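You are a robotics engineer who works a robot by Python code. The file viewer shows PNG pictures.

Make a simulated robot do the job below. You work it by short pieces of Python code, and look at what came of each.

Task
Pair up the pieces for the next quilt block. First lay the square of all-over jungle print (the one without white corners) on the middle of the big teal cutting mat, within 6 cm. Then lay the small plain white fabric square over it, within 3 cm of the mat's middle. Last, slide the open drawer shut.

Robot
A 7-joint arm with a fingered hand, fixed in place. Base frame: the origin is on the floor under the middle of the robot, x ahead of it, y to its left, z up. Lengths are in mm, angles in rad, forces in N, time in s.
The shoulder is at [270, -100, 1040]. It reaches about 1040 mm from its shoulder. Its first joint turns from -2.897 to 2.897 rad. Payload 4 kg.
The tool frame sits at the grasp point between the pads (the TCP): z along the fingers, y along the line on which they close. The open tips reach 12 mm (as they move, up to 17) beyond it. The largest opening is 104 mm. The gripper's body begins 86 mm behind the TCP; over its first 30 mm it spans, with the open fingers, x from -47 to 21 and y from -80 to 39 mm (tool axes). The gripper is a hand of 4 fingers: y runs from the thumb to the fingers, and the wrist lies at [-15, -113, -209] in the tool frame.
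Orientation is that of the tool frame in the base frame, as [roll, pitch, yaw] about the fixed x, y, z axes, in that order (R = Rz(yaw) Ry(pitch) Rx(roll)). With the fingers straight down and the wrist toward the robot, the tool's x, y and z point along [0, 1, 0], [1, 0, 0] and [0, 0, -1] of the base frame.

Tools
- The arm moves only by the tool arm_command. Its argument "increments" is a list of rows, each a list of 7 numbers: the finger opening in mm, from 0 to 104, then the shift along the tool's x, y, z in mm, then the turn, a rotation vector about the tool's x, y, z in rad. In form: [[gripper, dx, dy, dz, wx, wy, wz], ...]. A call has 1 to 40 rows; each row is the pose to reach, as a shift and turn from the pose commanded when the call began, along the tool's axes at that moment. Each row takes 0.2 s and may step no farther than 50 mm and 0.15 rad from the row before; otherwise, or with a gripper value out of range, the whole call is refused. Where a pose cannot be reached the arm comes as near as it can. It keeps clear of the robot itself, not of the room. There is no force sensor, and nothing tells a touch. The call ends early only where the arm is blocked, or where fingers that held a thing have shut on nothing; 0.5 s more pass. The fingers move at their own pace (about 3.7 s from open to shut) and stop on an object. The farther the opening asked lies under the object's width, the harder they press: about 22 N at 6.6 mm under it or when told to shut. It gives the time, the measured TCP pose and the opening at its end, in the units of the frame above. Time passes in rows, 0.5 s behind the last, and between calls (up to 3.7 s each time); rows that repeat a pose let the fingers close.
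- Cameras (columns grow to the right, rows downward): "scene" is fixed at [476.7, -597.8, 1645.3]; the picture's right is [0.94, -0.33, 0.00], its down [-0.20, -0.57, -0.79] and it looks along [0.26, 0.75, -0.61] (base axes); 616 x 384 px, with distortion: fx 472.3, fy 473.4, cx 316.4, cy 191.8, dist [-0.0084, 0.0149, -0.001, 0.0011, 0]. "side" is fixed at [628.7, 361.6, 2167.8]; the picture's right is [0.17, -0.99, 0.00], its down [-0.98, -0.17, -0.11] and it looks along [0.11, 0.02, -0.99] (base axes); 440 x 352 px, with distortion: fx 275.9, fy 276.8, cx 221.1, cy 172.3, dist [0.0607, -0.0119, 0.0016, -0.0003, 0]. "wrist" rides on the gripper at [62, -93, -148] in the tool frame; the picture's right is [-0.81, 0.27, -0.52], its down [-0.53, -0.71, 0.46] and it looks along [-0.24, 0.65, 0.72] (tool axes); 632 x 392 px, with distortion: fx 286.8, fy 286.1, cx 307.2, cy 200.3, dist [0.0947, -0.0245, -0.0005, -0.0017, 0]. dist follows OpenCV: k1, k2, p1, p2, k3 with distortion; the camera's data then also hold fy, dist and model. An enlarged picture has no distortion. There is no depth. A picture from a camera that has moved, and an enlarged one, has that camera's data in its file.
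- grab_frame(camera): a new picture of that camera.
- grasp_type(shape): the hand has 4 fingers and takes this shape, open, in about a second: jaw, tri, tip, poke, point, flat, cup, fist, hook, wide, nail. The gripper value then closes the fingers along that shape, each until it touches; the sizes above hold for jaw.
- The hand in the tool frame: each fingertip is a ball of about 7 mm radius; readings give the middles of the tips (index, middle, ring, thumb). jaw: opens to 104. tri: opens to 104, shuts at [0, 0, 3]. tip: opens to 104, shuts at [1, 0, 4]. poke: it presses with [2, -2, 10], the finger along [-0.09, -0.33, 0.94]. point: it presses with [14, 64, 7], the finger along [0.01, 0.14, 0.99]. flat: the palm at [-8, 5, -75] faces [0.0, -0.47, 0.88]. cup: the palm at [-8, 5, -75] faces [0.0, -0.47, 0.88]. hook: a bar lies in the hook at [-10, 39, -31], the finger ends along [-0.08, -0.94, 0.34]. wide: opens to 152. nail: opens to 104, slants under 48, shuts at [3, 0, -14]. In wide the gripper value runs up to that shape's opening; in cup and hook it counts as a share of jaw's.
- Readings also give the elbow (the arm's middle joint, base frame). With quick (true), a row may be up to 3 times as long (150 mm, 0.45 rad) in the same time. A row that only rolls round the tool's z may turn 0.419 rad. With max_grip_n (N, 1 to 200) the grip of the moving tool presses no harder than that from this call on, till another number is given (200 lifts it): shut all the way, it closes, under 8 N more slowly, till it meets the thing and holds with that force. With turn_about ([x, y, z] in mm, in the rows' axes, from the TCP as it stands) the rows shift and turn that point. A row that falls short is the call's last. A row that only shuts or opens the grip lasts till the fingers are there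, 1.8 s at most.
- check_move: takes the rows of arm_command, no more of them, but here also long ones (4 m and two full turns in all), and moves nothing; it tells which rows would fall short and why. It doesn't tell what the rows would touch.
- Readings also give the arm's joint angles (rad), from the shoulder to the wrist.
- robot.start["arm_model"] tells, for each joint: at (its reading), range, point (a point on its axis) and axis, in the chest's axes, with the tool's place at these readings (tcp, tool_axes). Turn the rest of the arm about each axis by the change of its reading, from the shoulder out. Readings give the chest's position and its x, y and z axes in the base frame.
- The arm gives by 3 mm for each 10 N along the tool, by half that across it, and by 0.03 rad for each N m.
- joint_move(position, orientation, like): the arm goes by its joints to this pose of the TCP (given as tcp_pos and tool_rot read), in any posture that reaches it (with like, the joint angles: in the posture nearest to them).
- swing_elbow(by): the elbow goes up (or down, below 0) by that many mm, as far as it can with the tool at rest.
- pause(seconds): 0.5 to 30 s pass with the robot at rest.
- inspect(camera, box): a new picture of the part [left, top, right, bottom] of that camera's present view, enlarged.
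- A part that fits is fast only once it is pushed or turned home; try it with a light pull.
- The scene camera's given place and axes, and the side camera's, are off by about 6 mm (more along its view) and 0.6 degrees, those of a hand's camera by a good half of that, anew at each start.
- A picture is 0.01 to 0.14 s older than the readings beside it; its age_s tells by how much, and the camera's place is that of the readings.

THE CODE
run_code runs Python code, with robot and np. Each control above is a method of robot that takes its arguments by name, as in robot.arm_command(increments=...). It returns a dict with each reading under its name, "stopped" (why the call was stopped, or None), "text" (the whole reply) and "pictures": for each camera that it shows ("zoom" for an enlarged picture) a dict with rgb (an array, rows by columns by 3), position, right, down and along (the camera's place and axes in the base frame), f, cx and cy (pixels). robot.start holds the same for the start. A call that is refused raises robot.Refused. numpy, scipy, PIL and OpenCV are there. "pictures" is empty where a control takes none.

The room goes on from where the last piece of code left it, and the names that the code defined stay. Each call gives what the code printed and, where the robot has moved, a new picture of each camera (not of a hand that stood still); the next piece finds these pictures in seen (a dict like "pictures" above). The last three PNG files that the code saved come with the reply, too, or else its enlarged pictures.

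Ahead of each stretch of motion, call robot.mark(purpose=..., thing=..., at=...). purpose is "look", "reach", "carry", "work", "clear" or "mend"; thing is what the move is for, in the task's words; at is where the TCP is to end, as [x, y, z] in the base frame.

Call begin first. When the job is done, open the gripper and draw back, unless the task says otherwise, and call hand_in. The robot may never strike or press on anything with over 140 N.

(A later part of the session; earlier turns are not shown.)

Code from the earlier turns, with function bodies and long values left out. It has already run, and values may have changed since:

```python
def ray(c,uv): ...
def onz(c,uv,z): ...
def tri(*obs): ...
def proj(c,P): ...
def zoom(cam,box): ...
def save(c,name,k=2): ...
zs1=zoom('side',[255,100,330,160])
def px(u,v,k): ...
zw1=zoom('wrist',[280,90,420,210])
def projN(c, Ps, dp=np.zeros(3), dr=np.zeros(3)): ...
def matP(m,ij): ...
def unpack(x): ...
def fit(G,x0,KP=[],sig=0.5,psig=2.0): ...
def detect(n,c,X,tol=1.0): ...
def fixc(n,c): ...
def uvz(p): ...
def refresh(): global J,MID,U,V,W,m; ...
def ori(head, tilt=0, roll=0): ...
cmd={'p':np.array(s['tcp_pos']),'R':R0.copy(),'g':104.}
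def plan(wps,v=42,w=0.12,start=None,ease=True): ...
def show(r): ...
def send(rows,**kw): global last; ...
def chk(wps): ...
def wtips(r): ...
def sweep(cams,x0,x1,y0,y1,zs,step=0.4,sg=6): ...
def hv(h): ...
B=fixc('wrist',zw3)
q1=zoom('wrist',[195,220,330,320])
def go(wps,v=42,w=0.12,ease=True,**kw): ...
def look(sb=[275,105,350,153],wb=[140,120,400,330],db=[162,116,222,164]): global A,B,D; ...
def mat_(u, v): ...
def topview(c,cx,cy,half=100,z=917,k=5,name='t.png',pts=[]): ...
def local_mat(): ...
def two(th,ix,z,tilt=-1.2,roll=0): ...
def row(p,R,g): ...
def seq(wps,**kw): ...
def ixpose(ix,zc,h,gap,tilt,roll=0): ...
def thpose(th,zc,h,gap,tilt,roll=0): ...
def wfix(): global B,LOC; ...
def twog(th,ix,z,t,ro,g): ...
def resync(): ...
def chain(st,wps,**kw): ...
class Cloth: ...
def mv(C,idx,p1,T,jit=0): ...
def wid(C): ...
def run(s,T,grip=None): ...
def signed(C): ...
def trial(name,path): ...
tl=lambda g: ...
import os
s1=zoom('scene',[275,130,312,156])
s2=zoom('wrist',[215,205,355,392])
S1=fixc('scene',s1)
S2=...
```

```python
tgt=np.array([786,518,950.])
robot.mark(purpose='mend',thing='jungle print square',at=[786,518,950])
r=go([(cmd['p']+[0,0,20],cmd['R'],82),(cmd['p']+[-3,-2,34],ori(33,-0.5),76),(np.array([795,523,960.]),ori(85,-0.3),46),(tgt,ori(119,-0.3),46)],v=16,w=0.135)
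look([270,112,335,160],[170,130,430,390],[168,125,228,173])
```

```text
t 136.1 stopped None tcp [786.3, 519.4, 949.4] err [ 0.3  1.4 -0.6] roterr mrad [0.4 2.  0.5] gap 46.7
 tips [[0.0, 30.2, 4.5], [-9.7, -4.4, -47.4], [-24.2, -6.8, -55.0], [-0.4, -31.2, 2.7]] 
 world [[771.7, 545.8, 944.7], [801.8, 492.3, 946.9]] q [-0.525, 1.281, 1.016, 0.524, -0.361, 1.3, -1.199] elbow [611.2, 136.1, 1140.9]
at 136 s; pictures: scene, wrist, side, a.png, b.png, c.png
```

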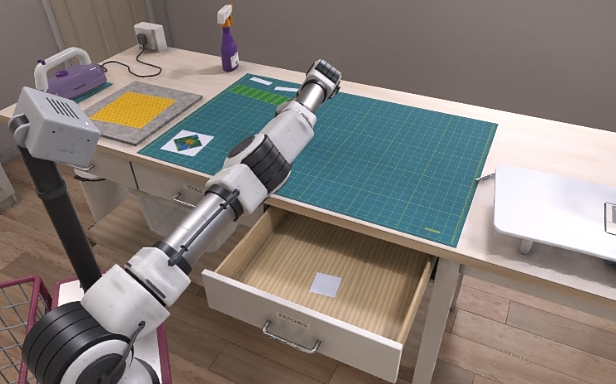

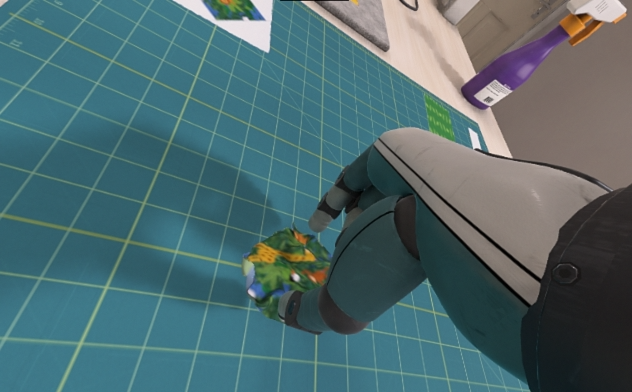

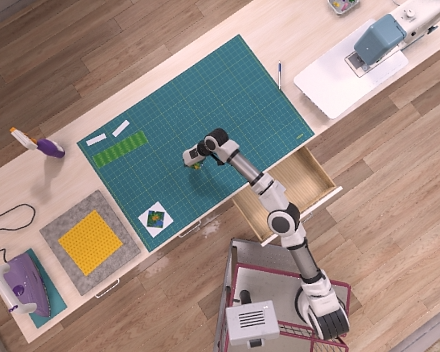

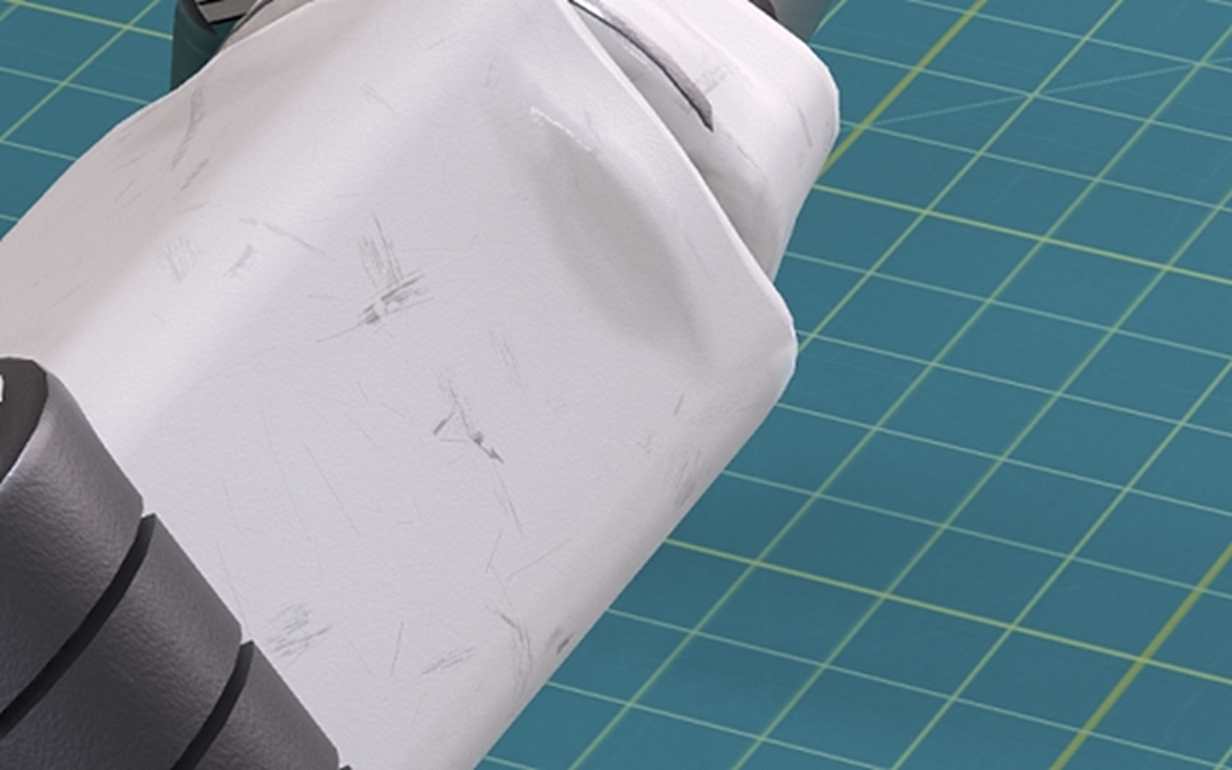

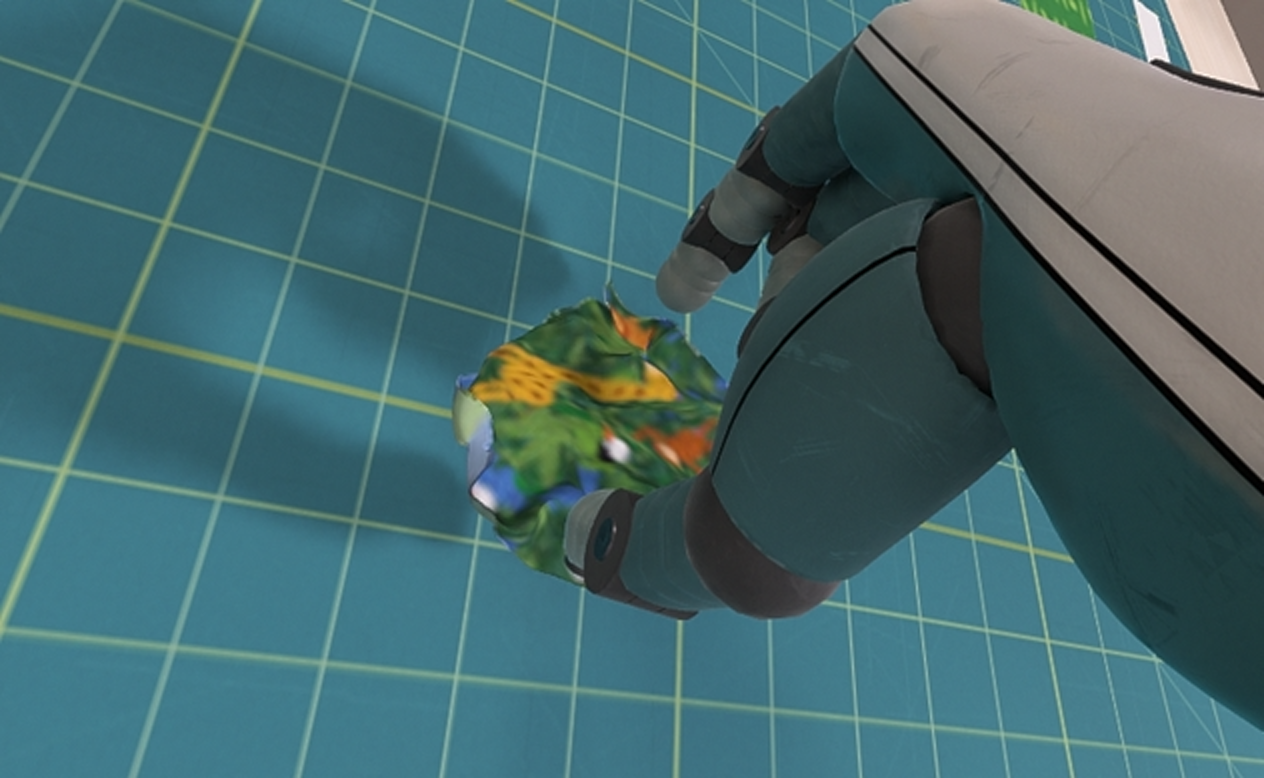

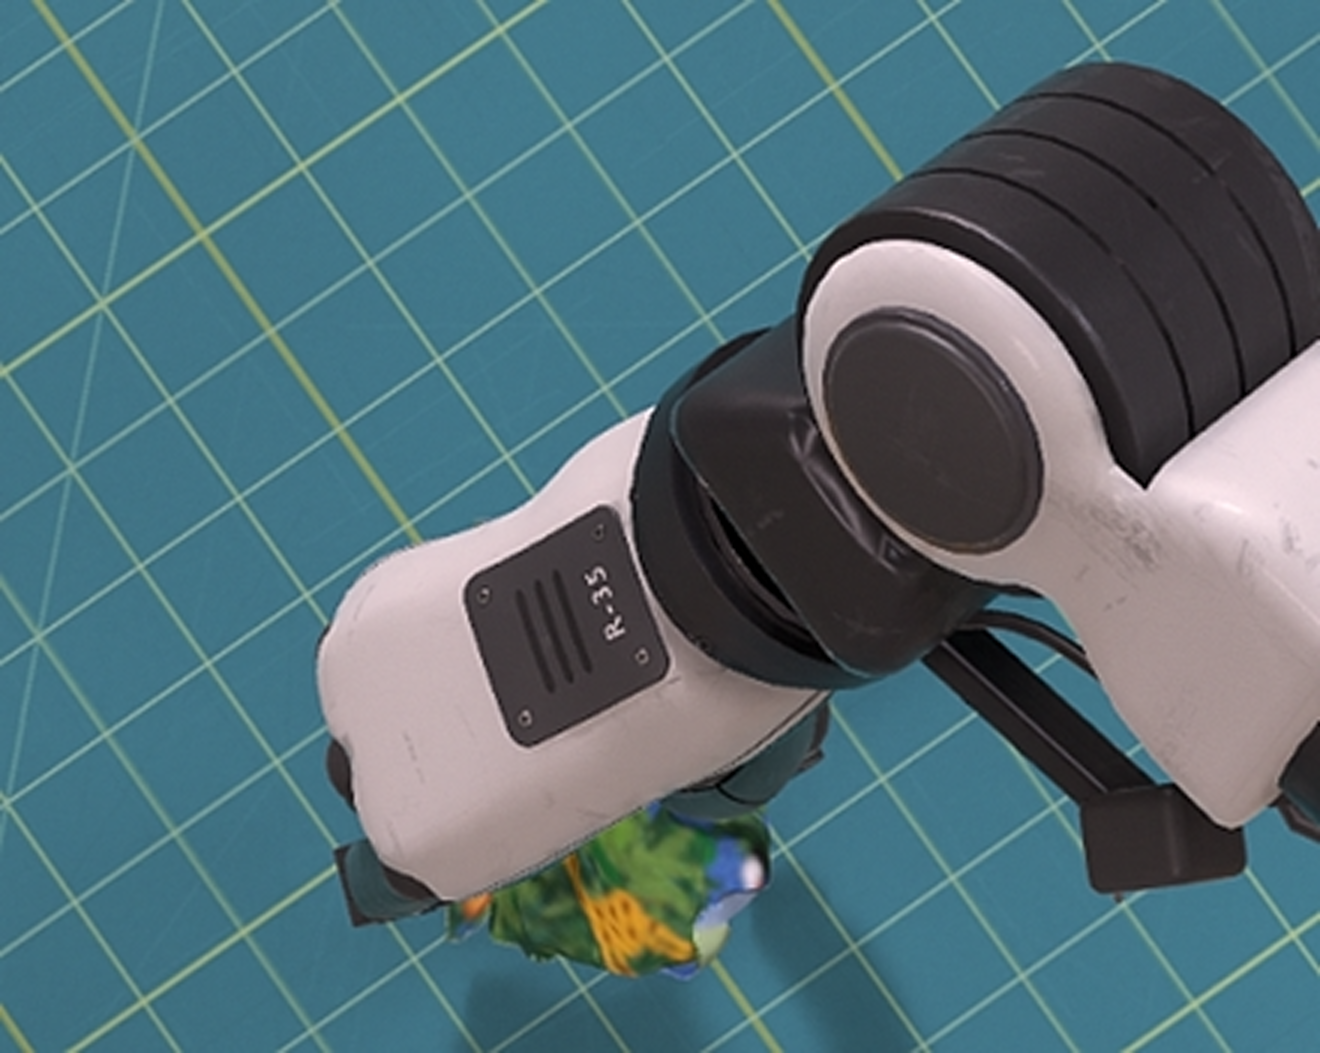

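```python
wfix()
for nm,pa,pb in [('toucan',(617,450),(658,392)),('j1',(608,283),(364,406)),('lion',(632,330),(448,360))]:
    print(nm,tri((B,px(*pa,2)),(S2,px(*pb,2))))
topview(B,790,520,60,920,7,'t.png',[wtips(r)[0],wtips(r)[3]])
topview(S2,790,520,60,920,7,'t2.png',[wtips(r)[0],wtips(r)[3]])
```

```text
mat as the wrist sees it, offset [-0.8  2.3 -0.6]
toucan (array([792.9, 519.5, 917. ]), [1.4, 1.4])
j1 (array([758.3, 544.6, 919. ]), [1.2, 1.2])
lion (array([771.3, 542.5, 918.2]), [1.9, 1.9])
at 136 s; pictures: t.png, t2.png
```

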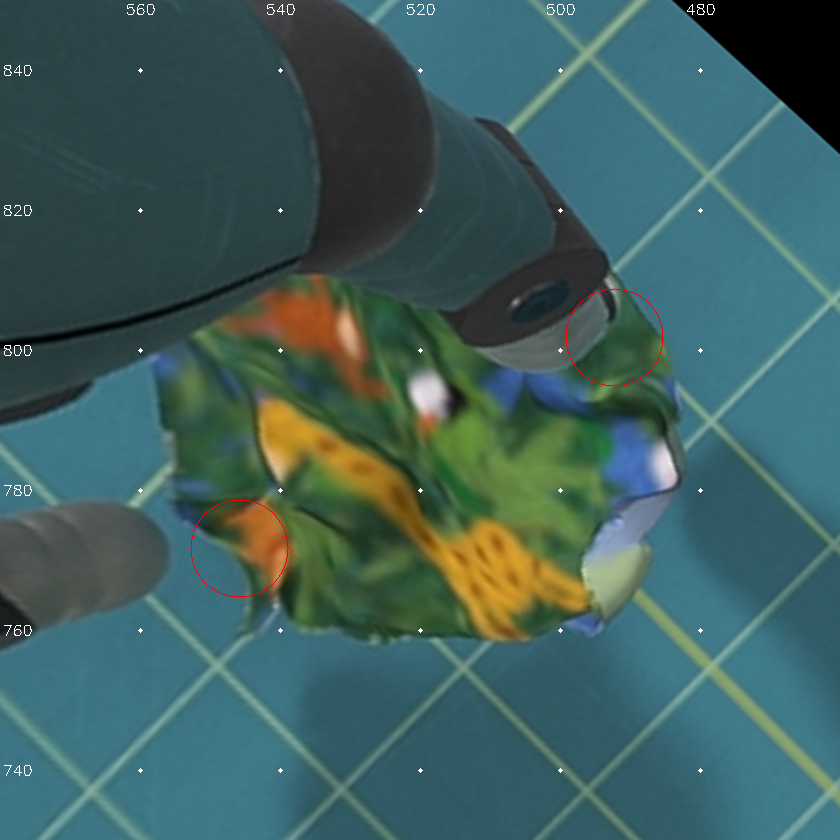

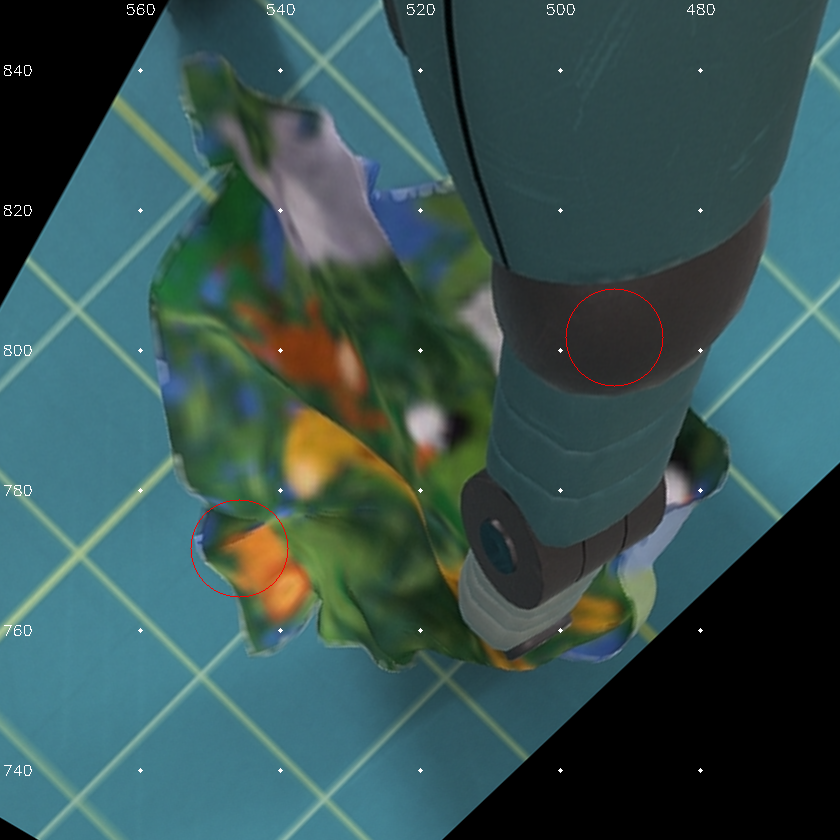

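```python
c_=np.array([787,516.8]);hh=120
wps=[(np.r_[c_,z_],ori(hh,0),41) for z_ in [946,940,934,930,927,924.5]]
for g in np.arange(44.5,73,3.5): wps.append((np.r_[c_,924.3],ori(hh,float(np.interp(g,[41,55,85],[0,-0.3,-0.3]))),float(g)))
robot.mark(purpose='mend',thing='jungle print square',at=[787,517,924])
r=seq(wps)
look([270,112,335,160],[170,130,430,390],[168,125,228,173])
```

```text
t 140.4 stopped None tcp [786.5, 516.9, 927.8] err [-0.5  0.1  3.5] roterr mrad [-4.6 -5.   0. ] gap 60.7
 tips [[-0.2, 35.2, 4.5], [-9.4, -4.0, -49.1], [-24.0, -7.6, -57.7], [0.1, -36.9, 3.0]] 
 world [[769.1, 547.5, 923.3], [804.9, 484.9, 924.8]] q [-0.513, 1.302, 1.014, 0.55, -0.36, 1.269, -1.23] elbow [611.9, 133.8, 1133.9]
at 141 s; pictures: scene, wrist, side, a.png, b.png, c.png
```

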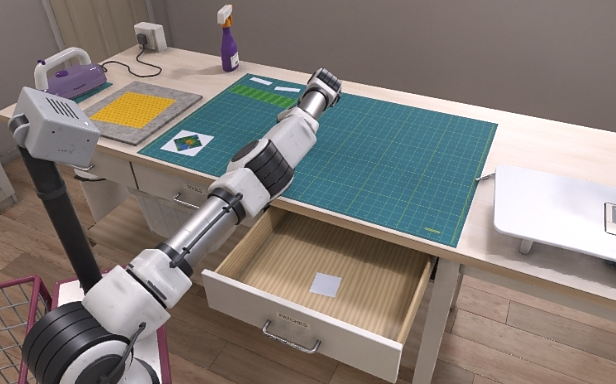

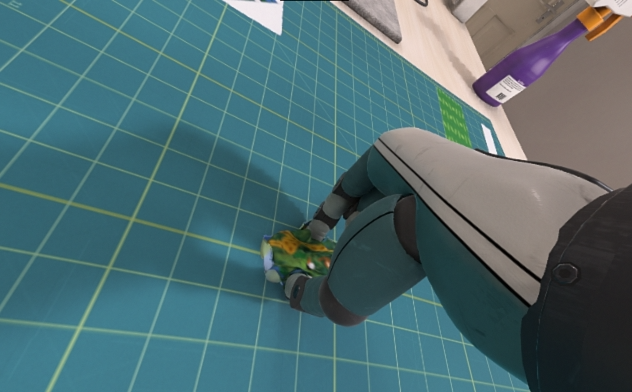

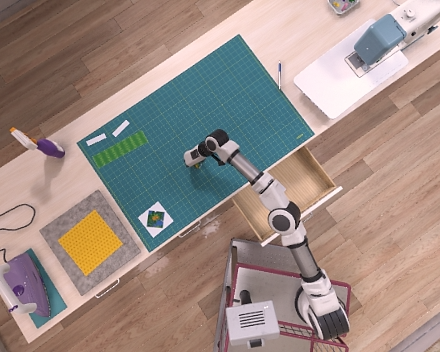

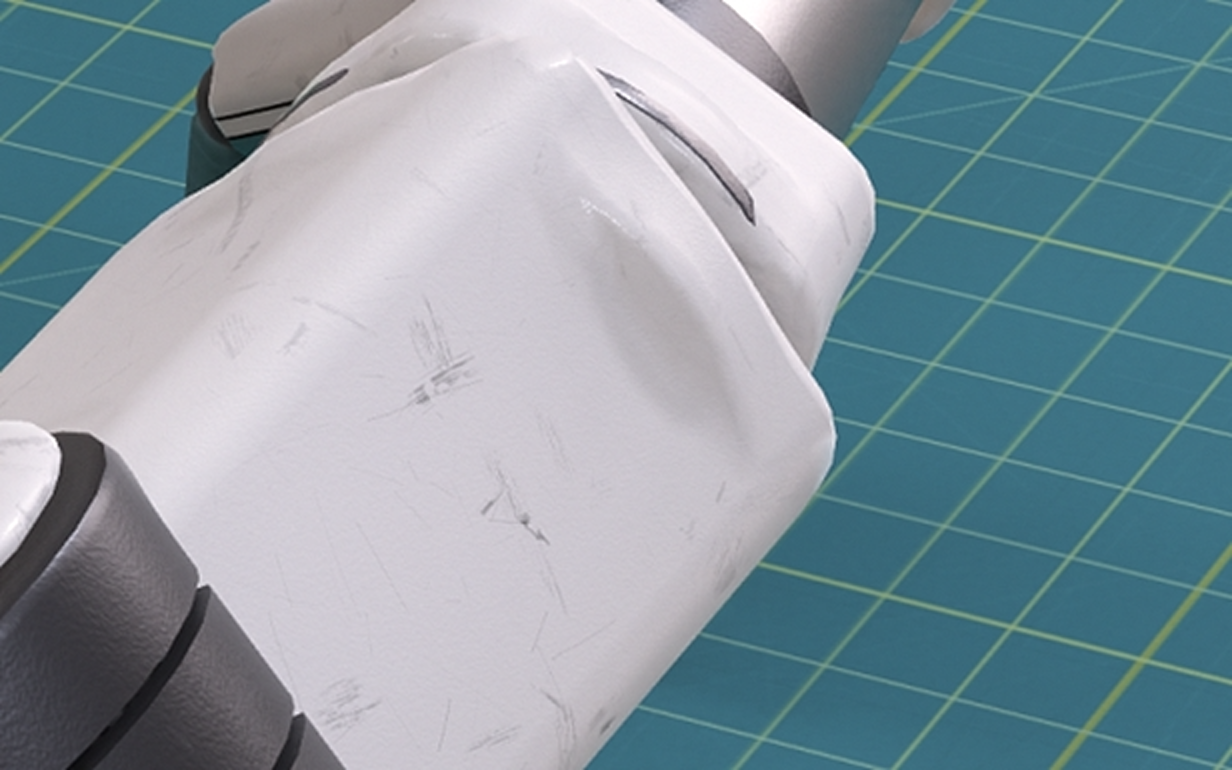

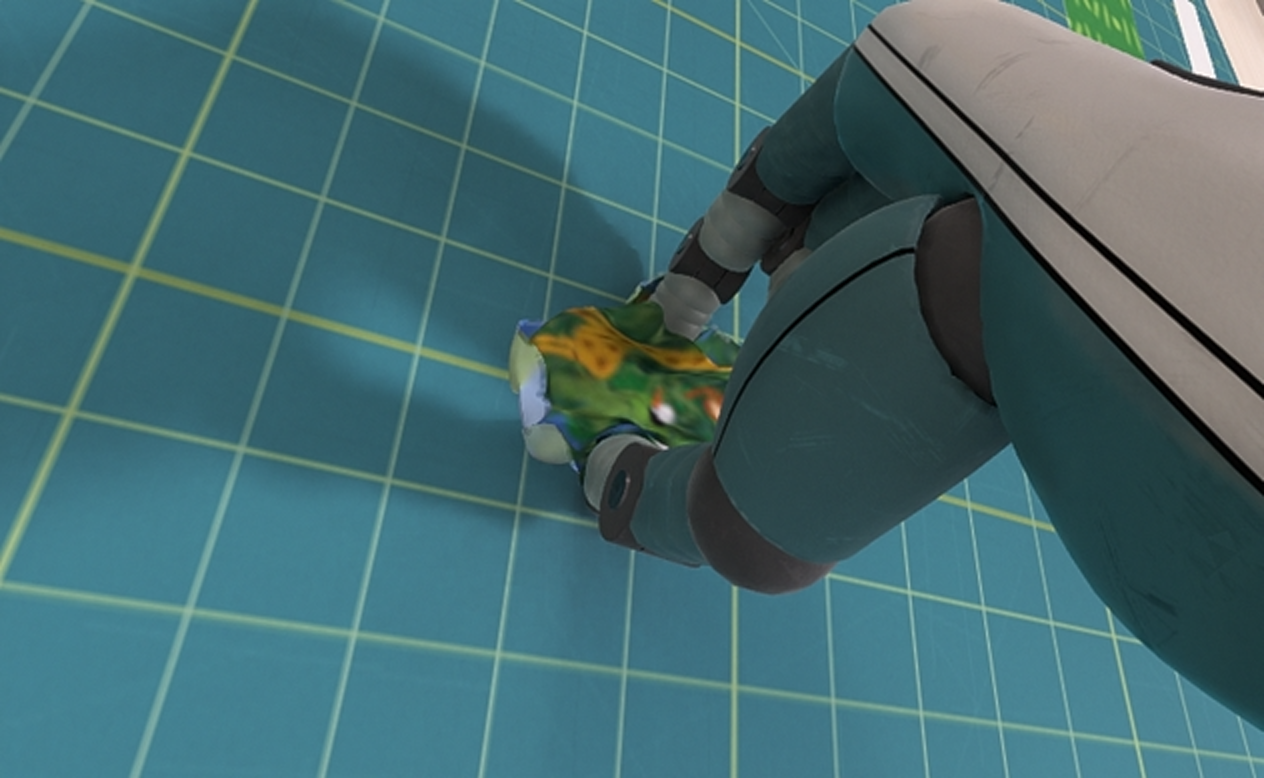

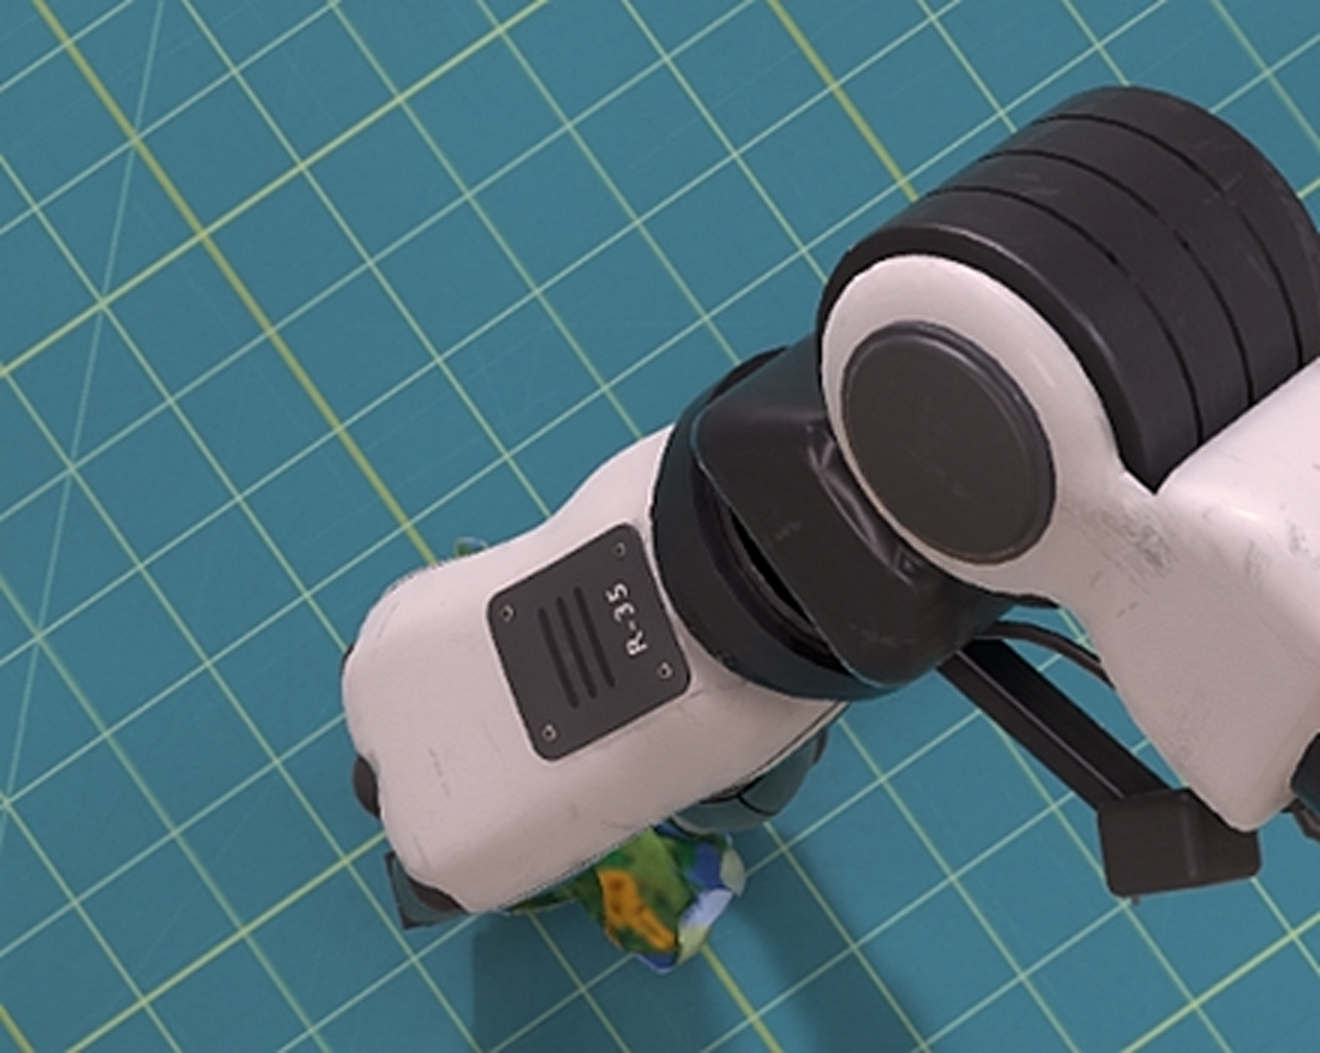

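```python
print(r['text'])
rr=robot.grab_frame(camera='wrist');print(rr['text'])
s3=zoom('wrist',[245,200,365,310]);save(s3,'b.png',2)
wfix();topview(B,790,520,60,920,7,'t.png',[wtips(r)[0],wtips(r)[3]])
print(robot.check_move(increments=[[72.5,0,0,0,0,0,0]])['text'])
```

```text
time_s: 140.4
tcp_pos: [786.5, 516.9, 927.8]
tool_rot: [-3.141, 0.005, -2.618]
finger_gap: 60.7
shape: tip
fingertips: [[-0.2, 35.2, 4.5], [-9.4, -4.0, -49.1], [-24.0, -7.6, -57.7], [0.1, -36.9, 3.0]]
joint angles: [-0.513, 1.302, 1.014, 0.55, -0.36, 1.269, -1.23]
elbow: [611.9, 133.8, 1133.9]
joints allow a turn about the tool's z of: [2.793, 0.0]
chest position: [271.8, 0.4, 1038.7]
chest axes: [[1.0, 0.0, -0.0017], [0.0, 1.0, -0.0003], [0.0017, 0.0003, 1.0]]
taken
mat as the wrist sees it, offset [ 0.7  3.3 -0.8]
every row is in reach
fingertips at the last pose, as now bent (base frame): [[776.0, 532.0, 921.0], [796.0, 518.0, 978.0], [812.0, 523.0, 985.0], [797.0, 499.0, 922.0]]
at 141 s; pictures: scene, wrist, side, b.png, t.png
```

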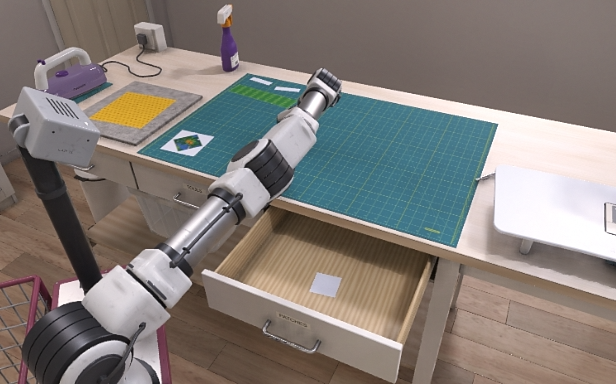

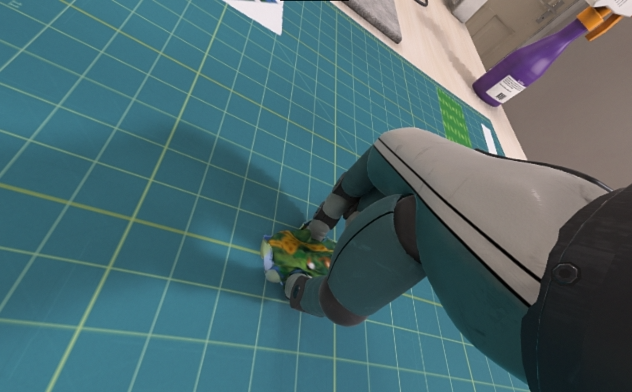

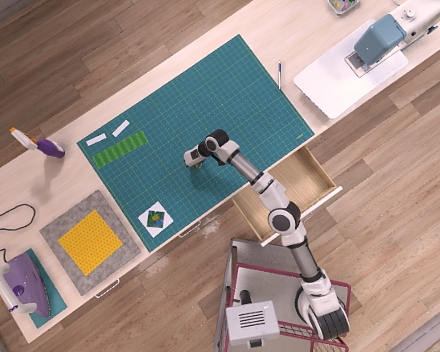

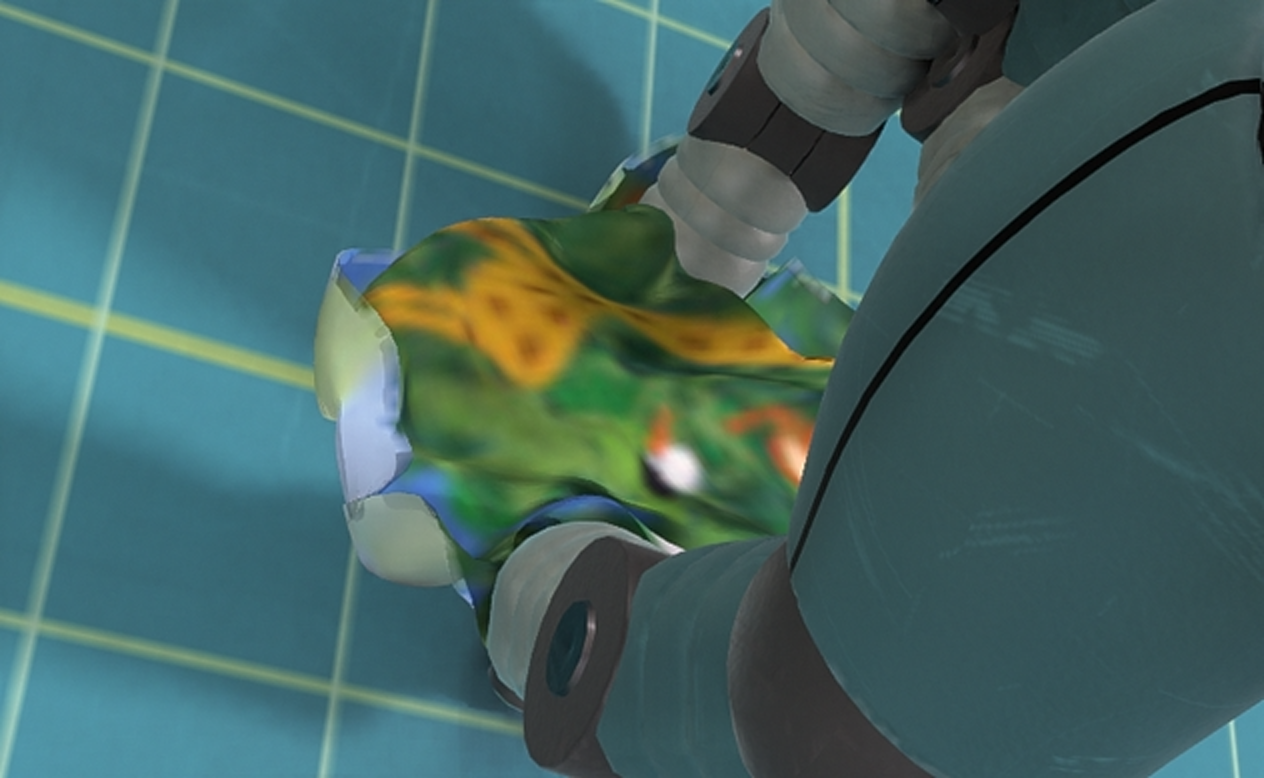

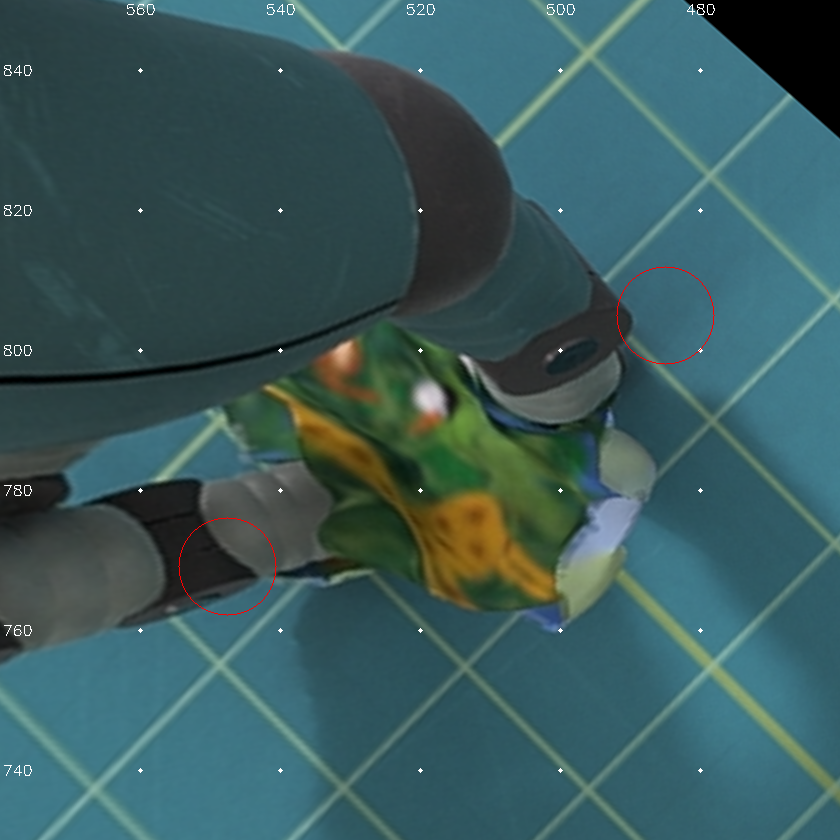

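```python
p_=cmd['p'].copy();R_=cmd['R'].copy()
wps=[(p_,R_,76.5),(p_+[0,0,0.3],R_,80),(p_+[0,0,1],R_,83.5),(p_+[0,0,5],R_,87),(p_+[0,0,13],R_,90.5),(p_+[0,0,24],R_,90.5),(p_+[0,0,32],ori(117,-0.3),90.5)]
robot.mark(purpose='mend',thing='jungle print square',at=[787,517,956])
r=seq(wps)
look([270,112,335,160],[170,130,430,390],[168,125,228,173])
```

```text
t 143.6 stopped None tcp [786.6, 515.7, 955.9] err [-0.4 -1.1 -0.4] roterr mrad [0.3 6.  2.6] gap 91.1
 tips [[-0.1, 51.5, 4.0], [-8.6, -3.3, -47.7], [-25.0, -6.2, -55.8], [0.0, -54.5, 3.4]] 
 world [[763.4, 561.7, 951.6], [811.2, 467.1, 952.8]] q [-0.508, 1.258, 1.002, 0.565, -0.349, 1.267, -1.159] elbow [610.8, 128.6, 1150.3]
at 144 s; pictures: scene, wrist, side, a.png, b.png, c.png
```

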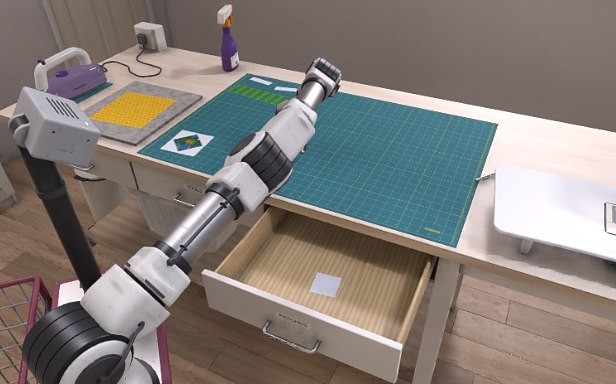

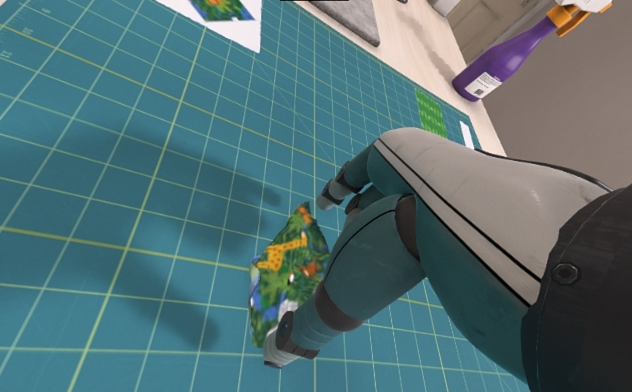

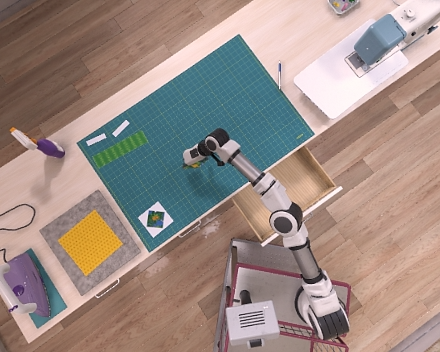

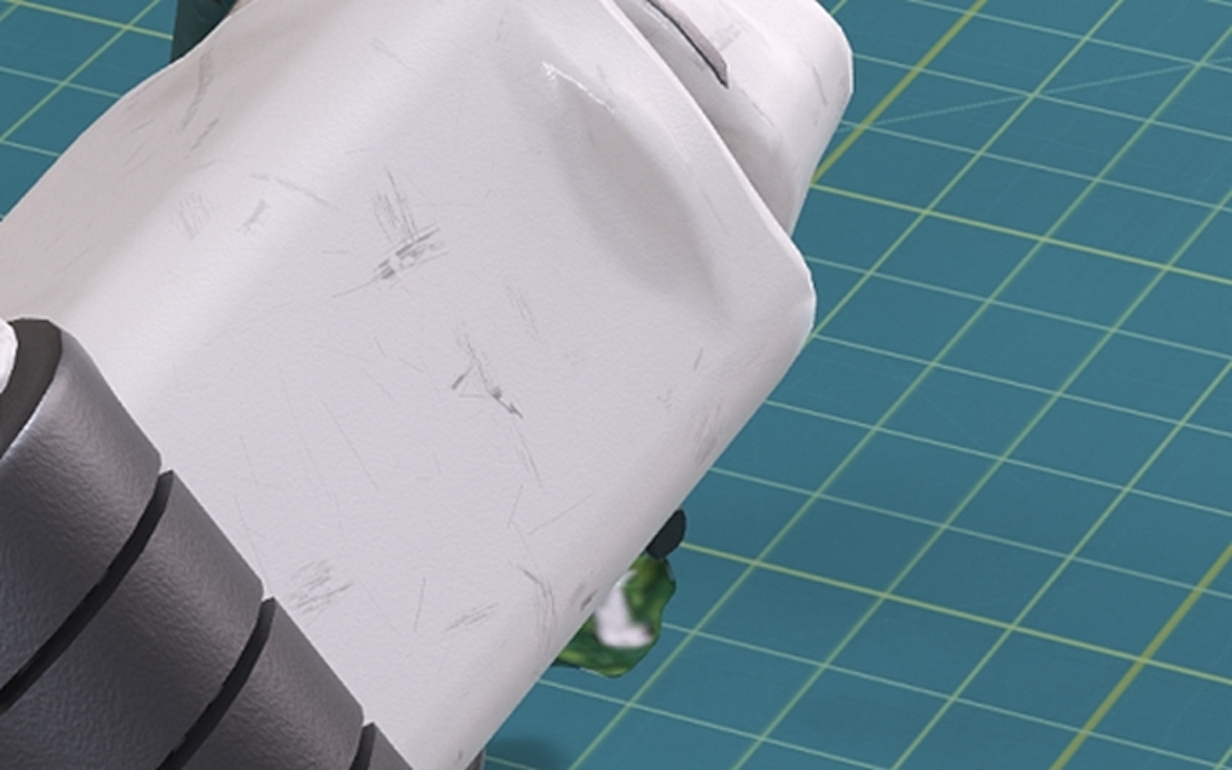

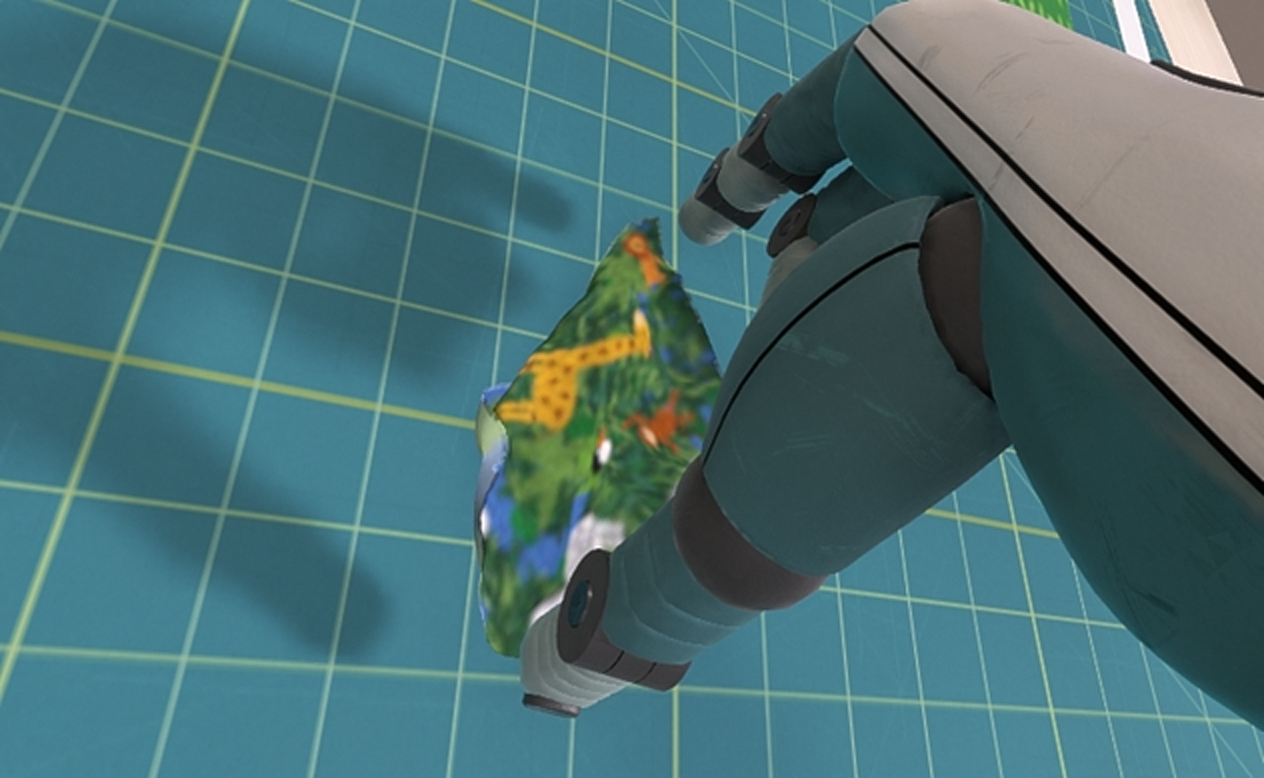

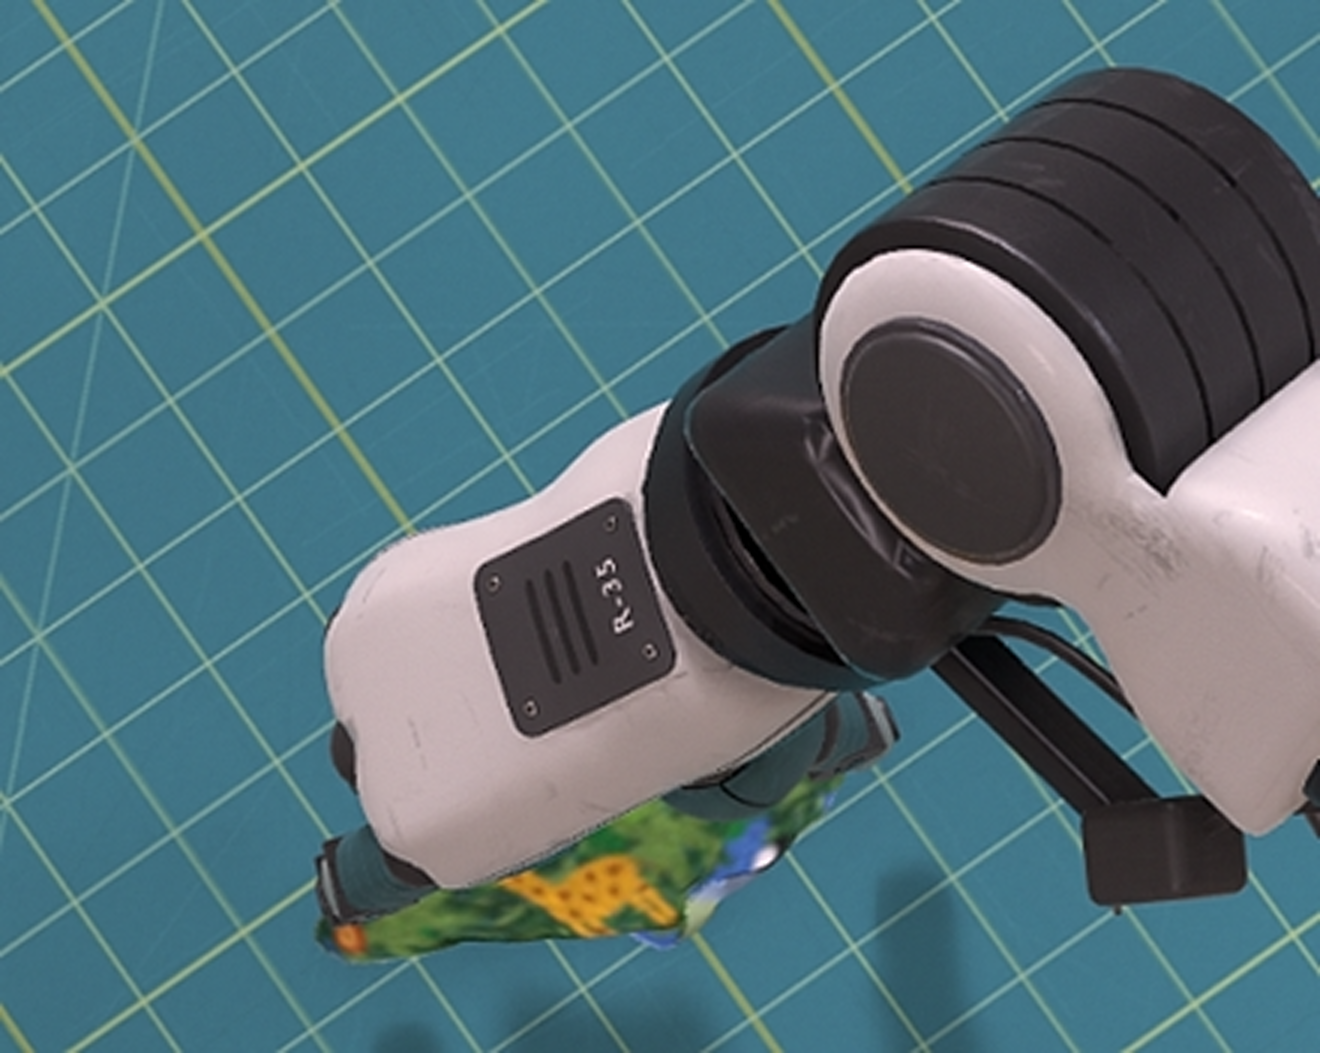

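```python
wfix();Bx=dict(B);s3=zoom('wrist',[215,225,325,355]);S3=fixc('wrist',s3);S3=dict(S3);S3['position']=S3['position']-LOC
d3=zoom('side',[178,150,208,174]);D3=fixc('side',d3)
robot.mark(purpose='mend',thing='jungle print square',at=[800,518,958])
r=go([(np.array([800,518,958.]),ori(30,-0.3),50)],v=16,w=0.135)
look([262,118,327,166],[170,130,430,390],[168,125,228,173])
save(s3,'c.png',2)
```

```text
mat as the wrist sees it, offset [-0.2  3.8  0.3]
t 146.8 stopped None tcp [799.3, 517.3, 957.7] err [-0.7 -0.7 -0.3] roterr mrad [-0.6  1.   3.4] gap 50.2
 tips [[0.2, 32.1, 3.8], [-8.6, -3.3, -47.7], [-25.3, -7.0, -55.1], [-0.1, -33.3, 2.9]] 
 world [[827.0, 533.4, 953.8], [770.4, 500.7, 955.0]] q [-0.866, 0.846, 0.059, 1.159, -0.492, 0.581, 0.707] elbow [489.4, 162.0, 1291.2]
at 147 s; pictures: scene, wrist, side, a.png, b.png, c.png
```

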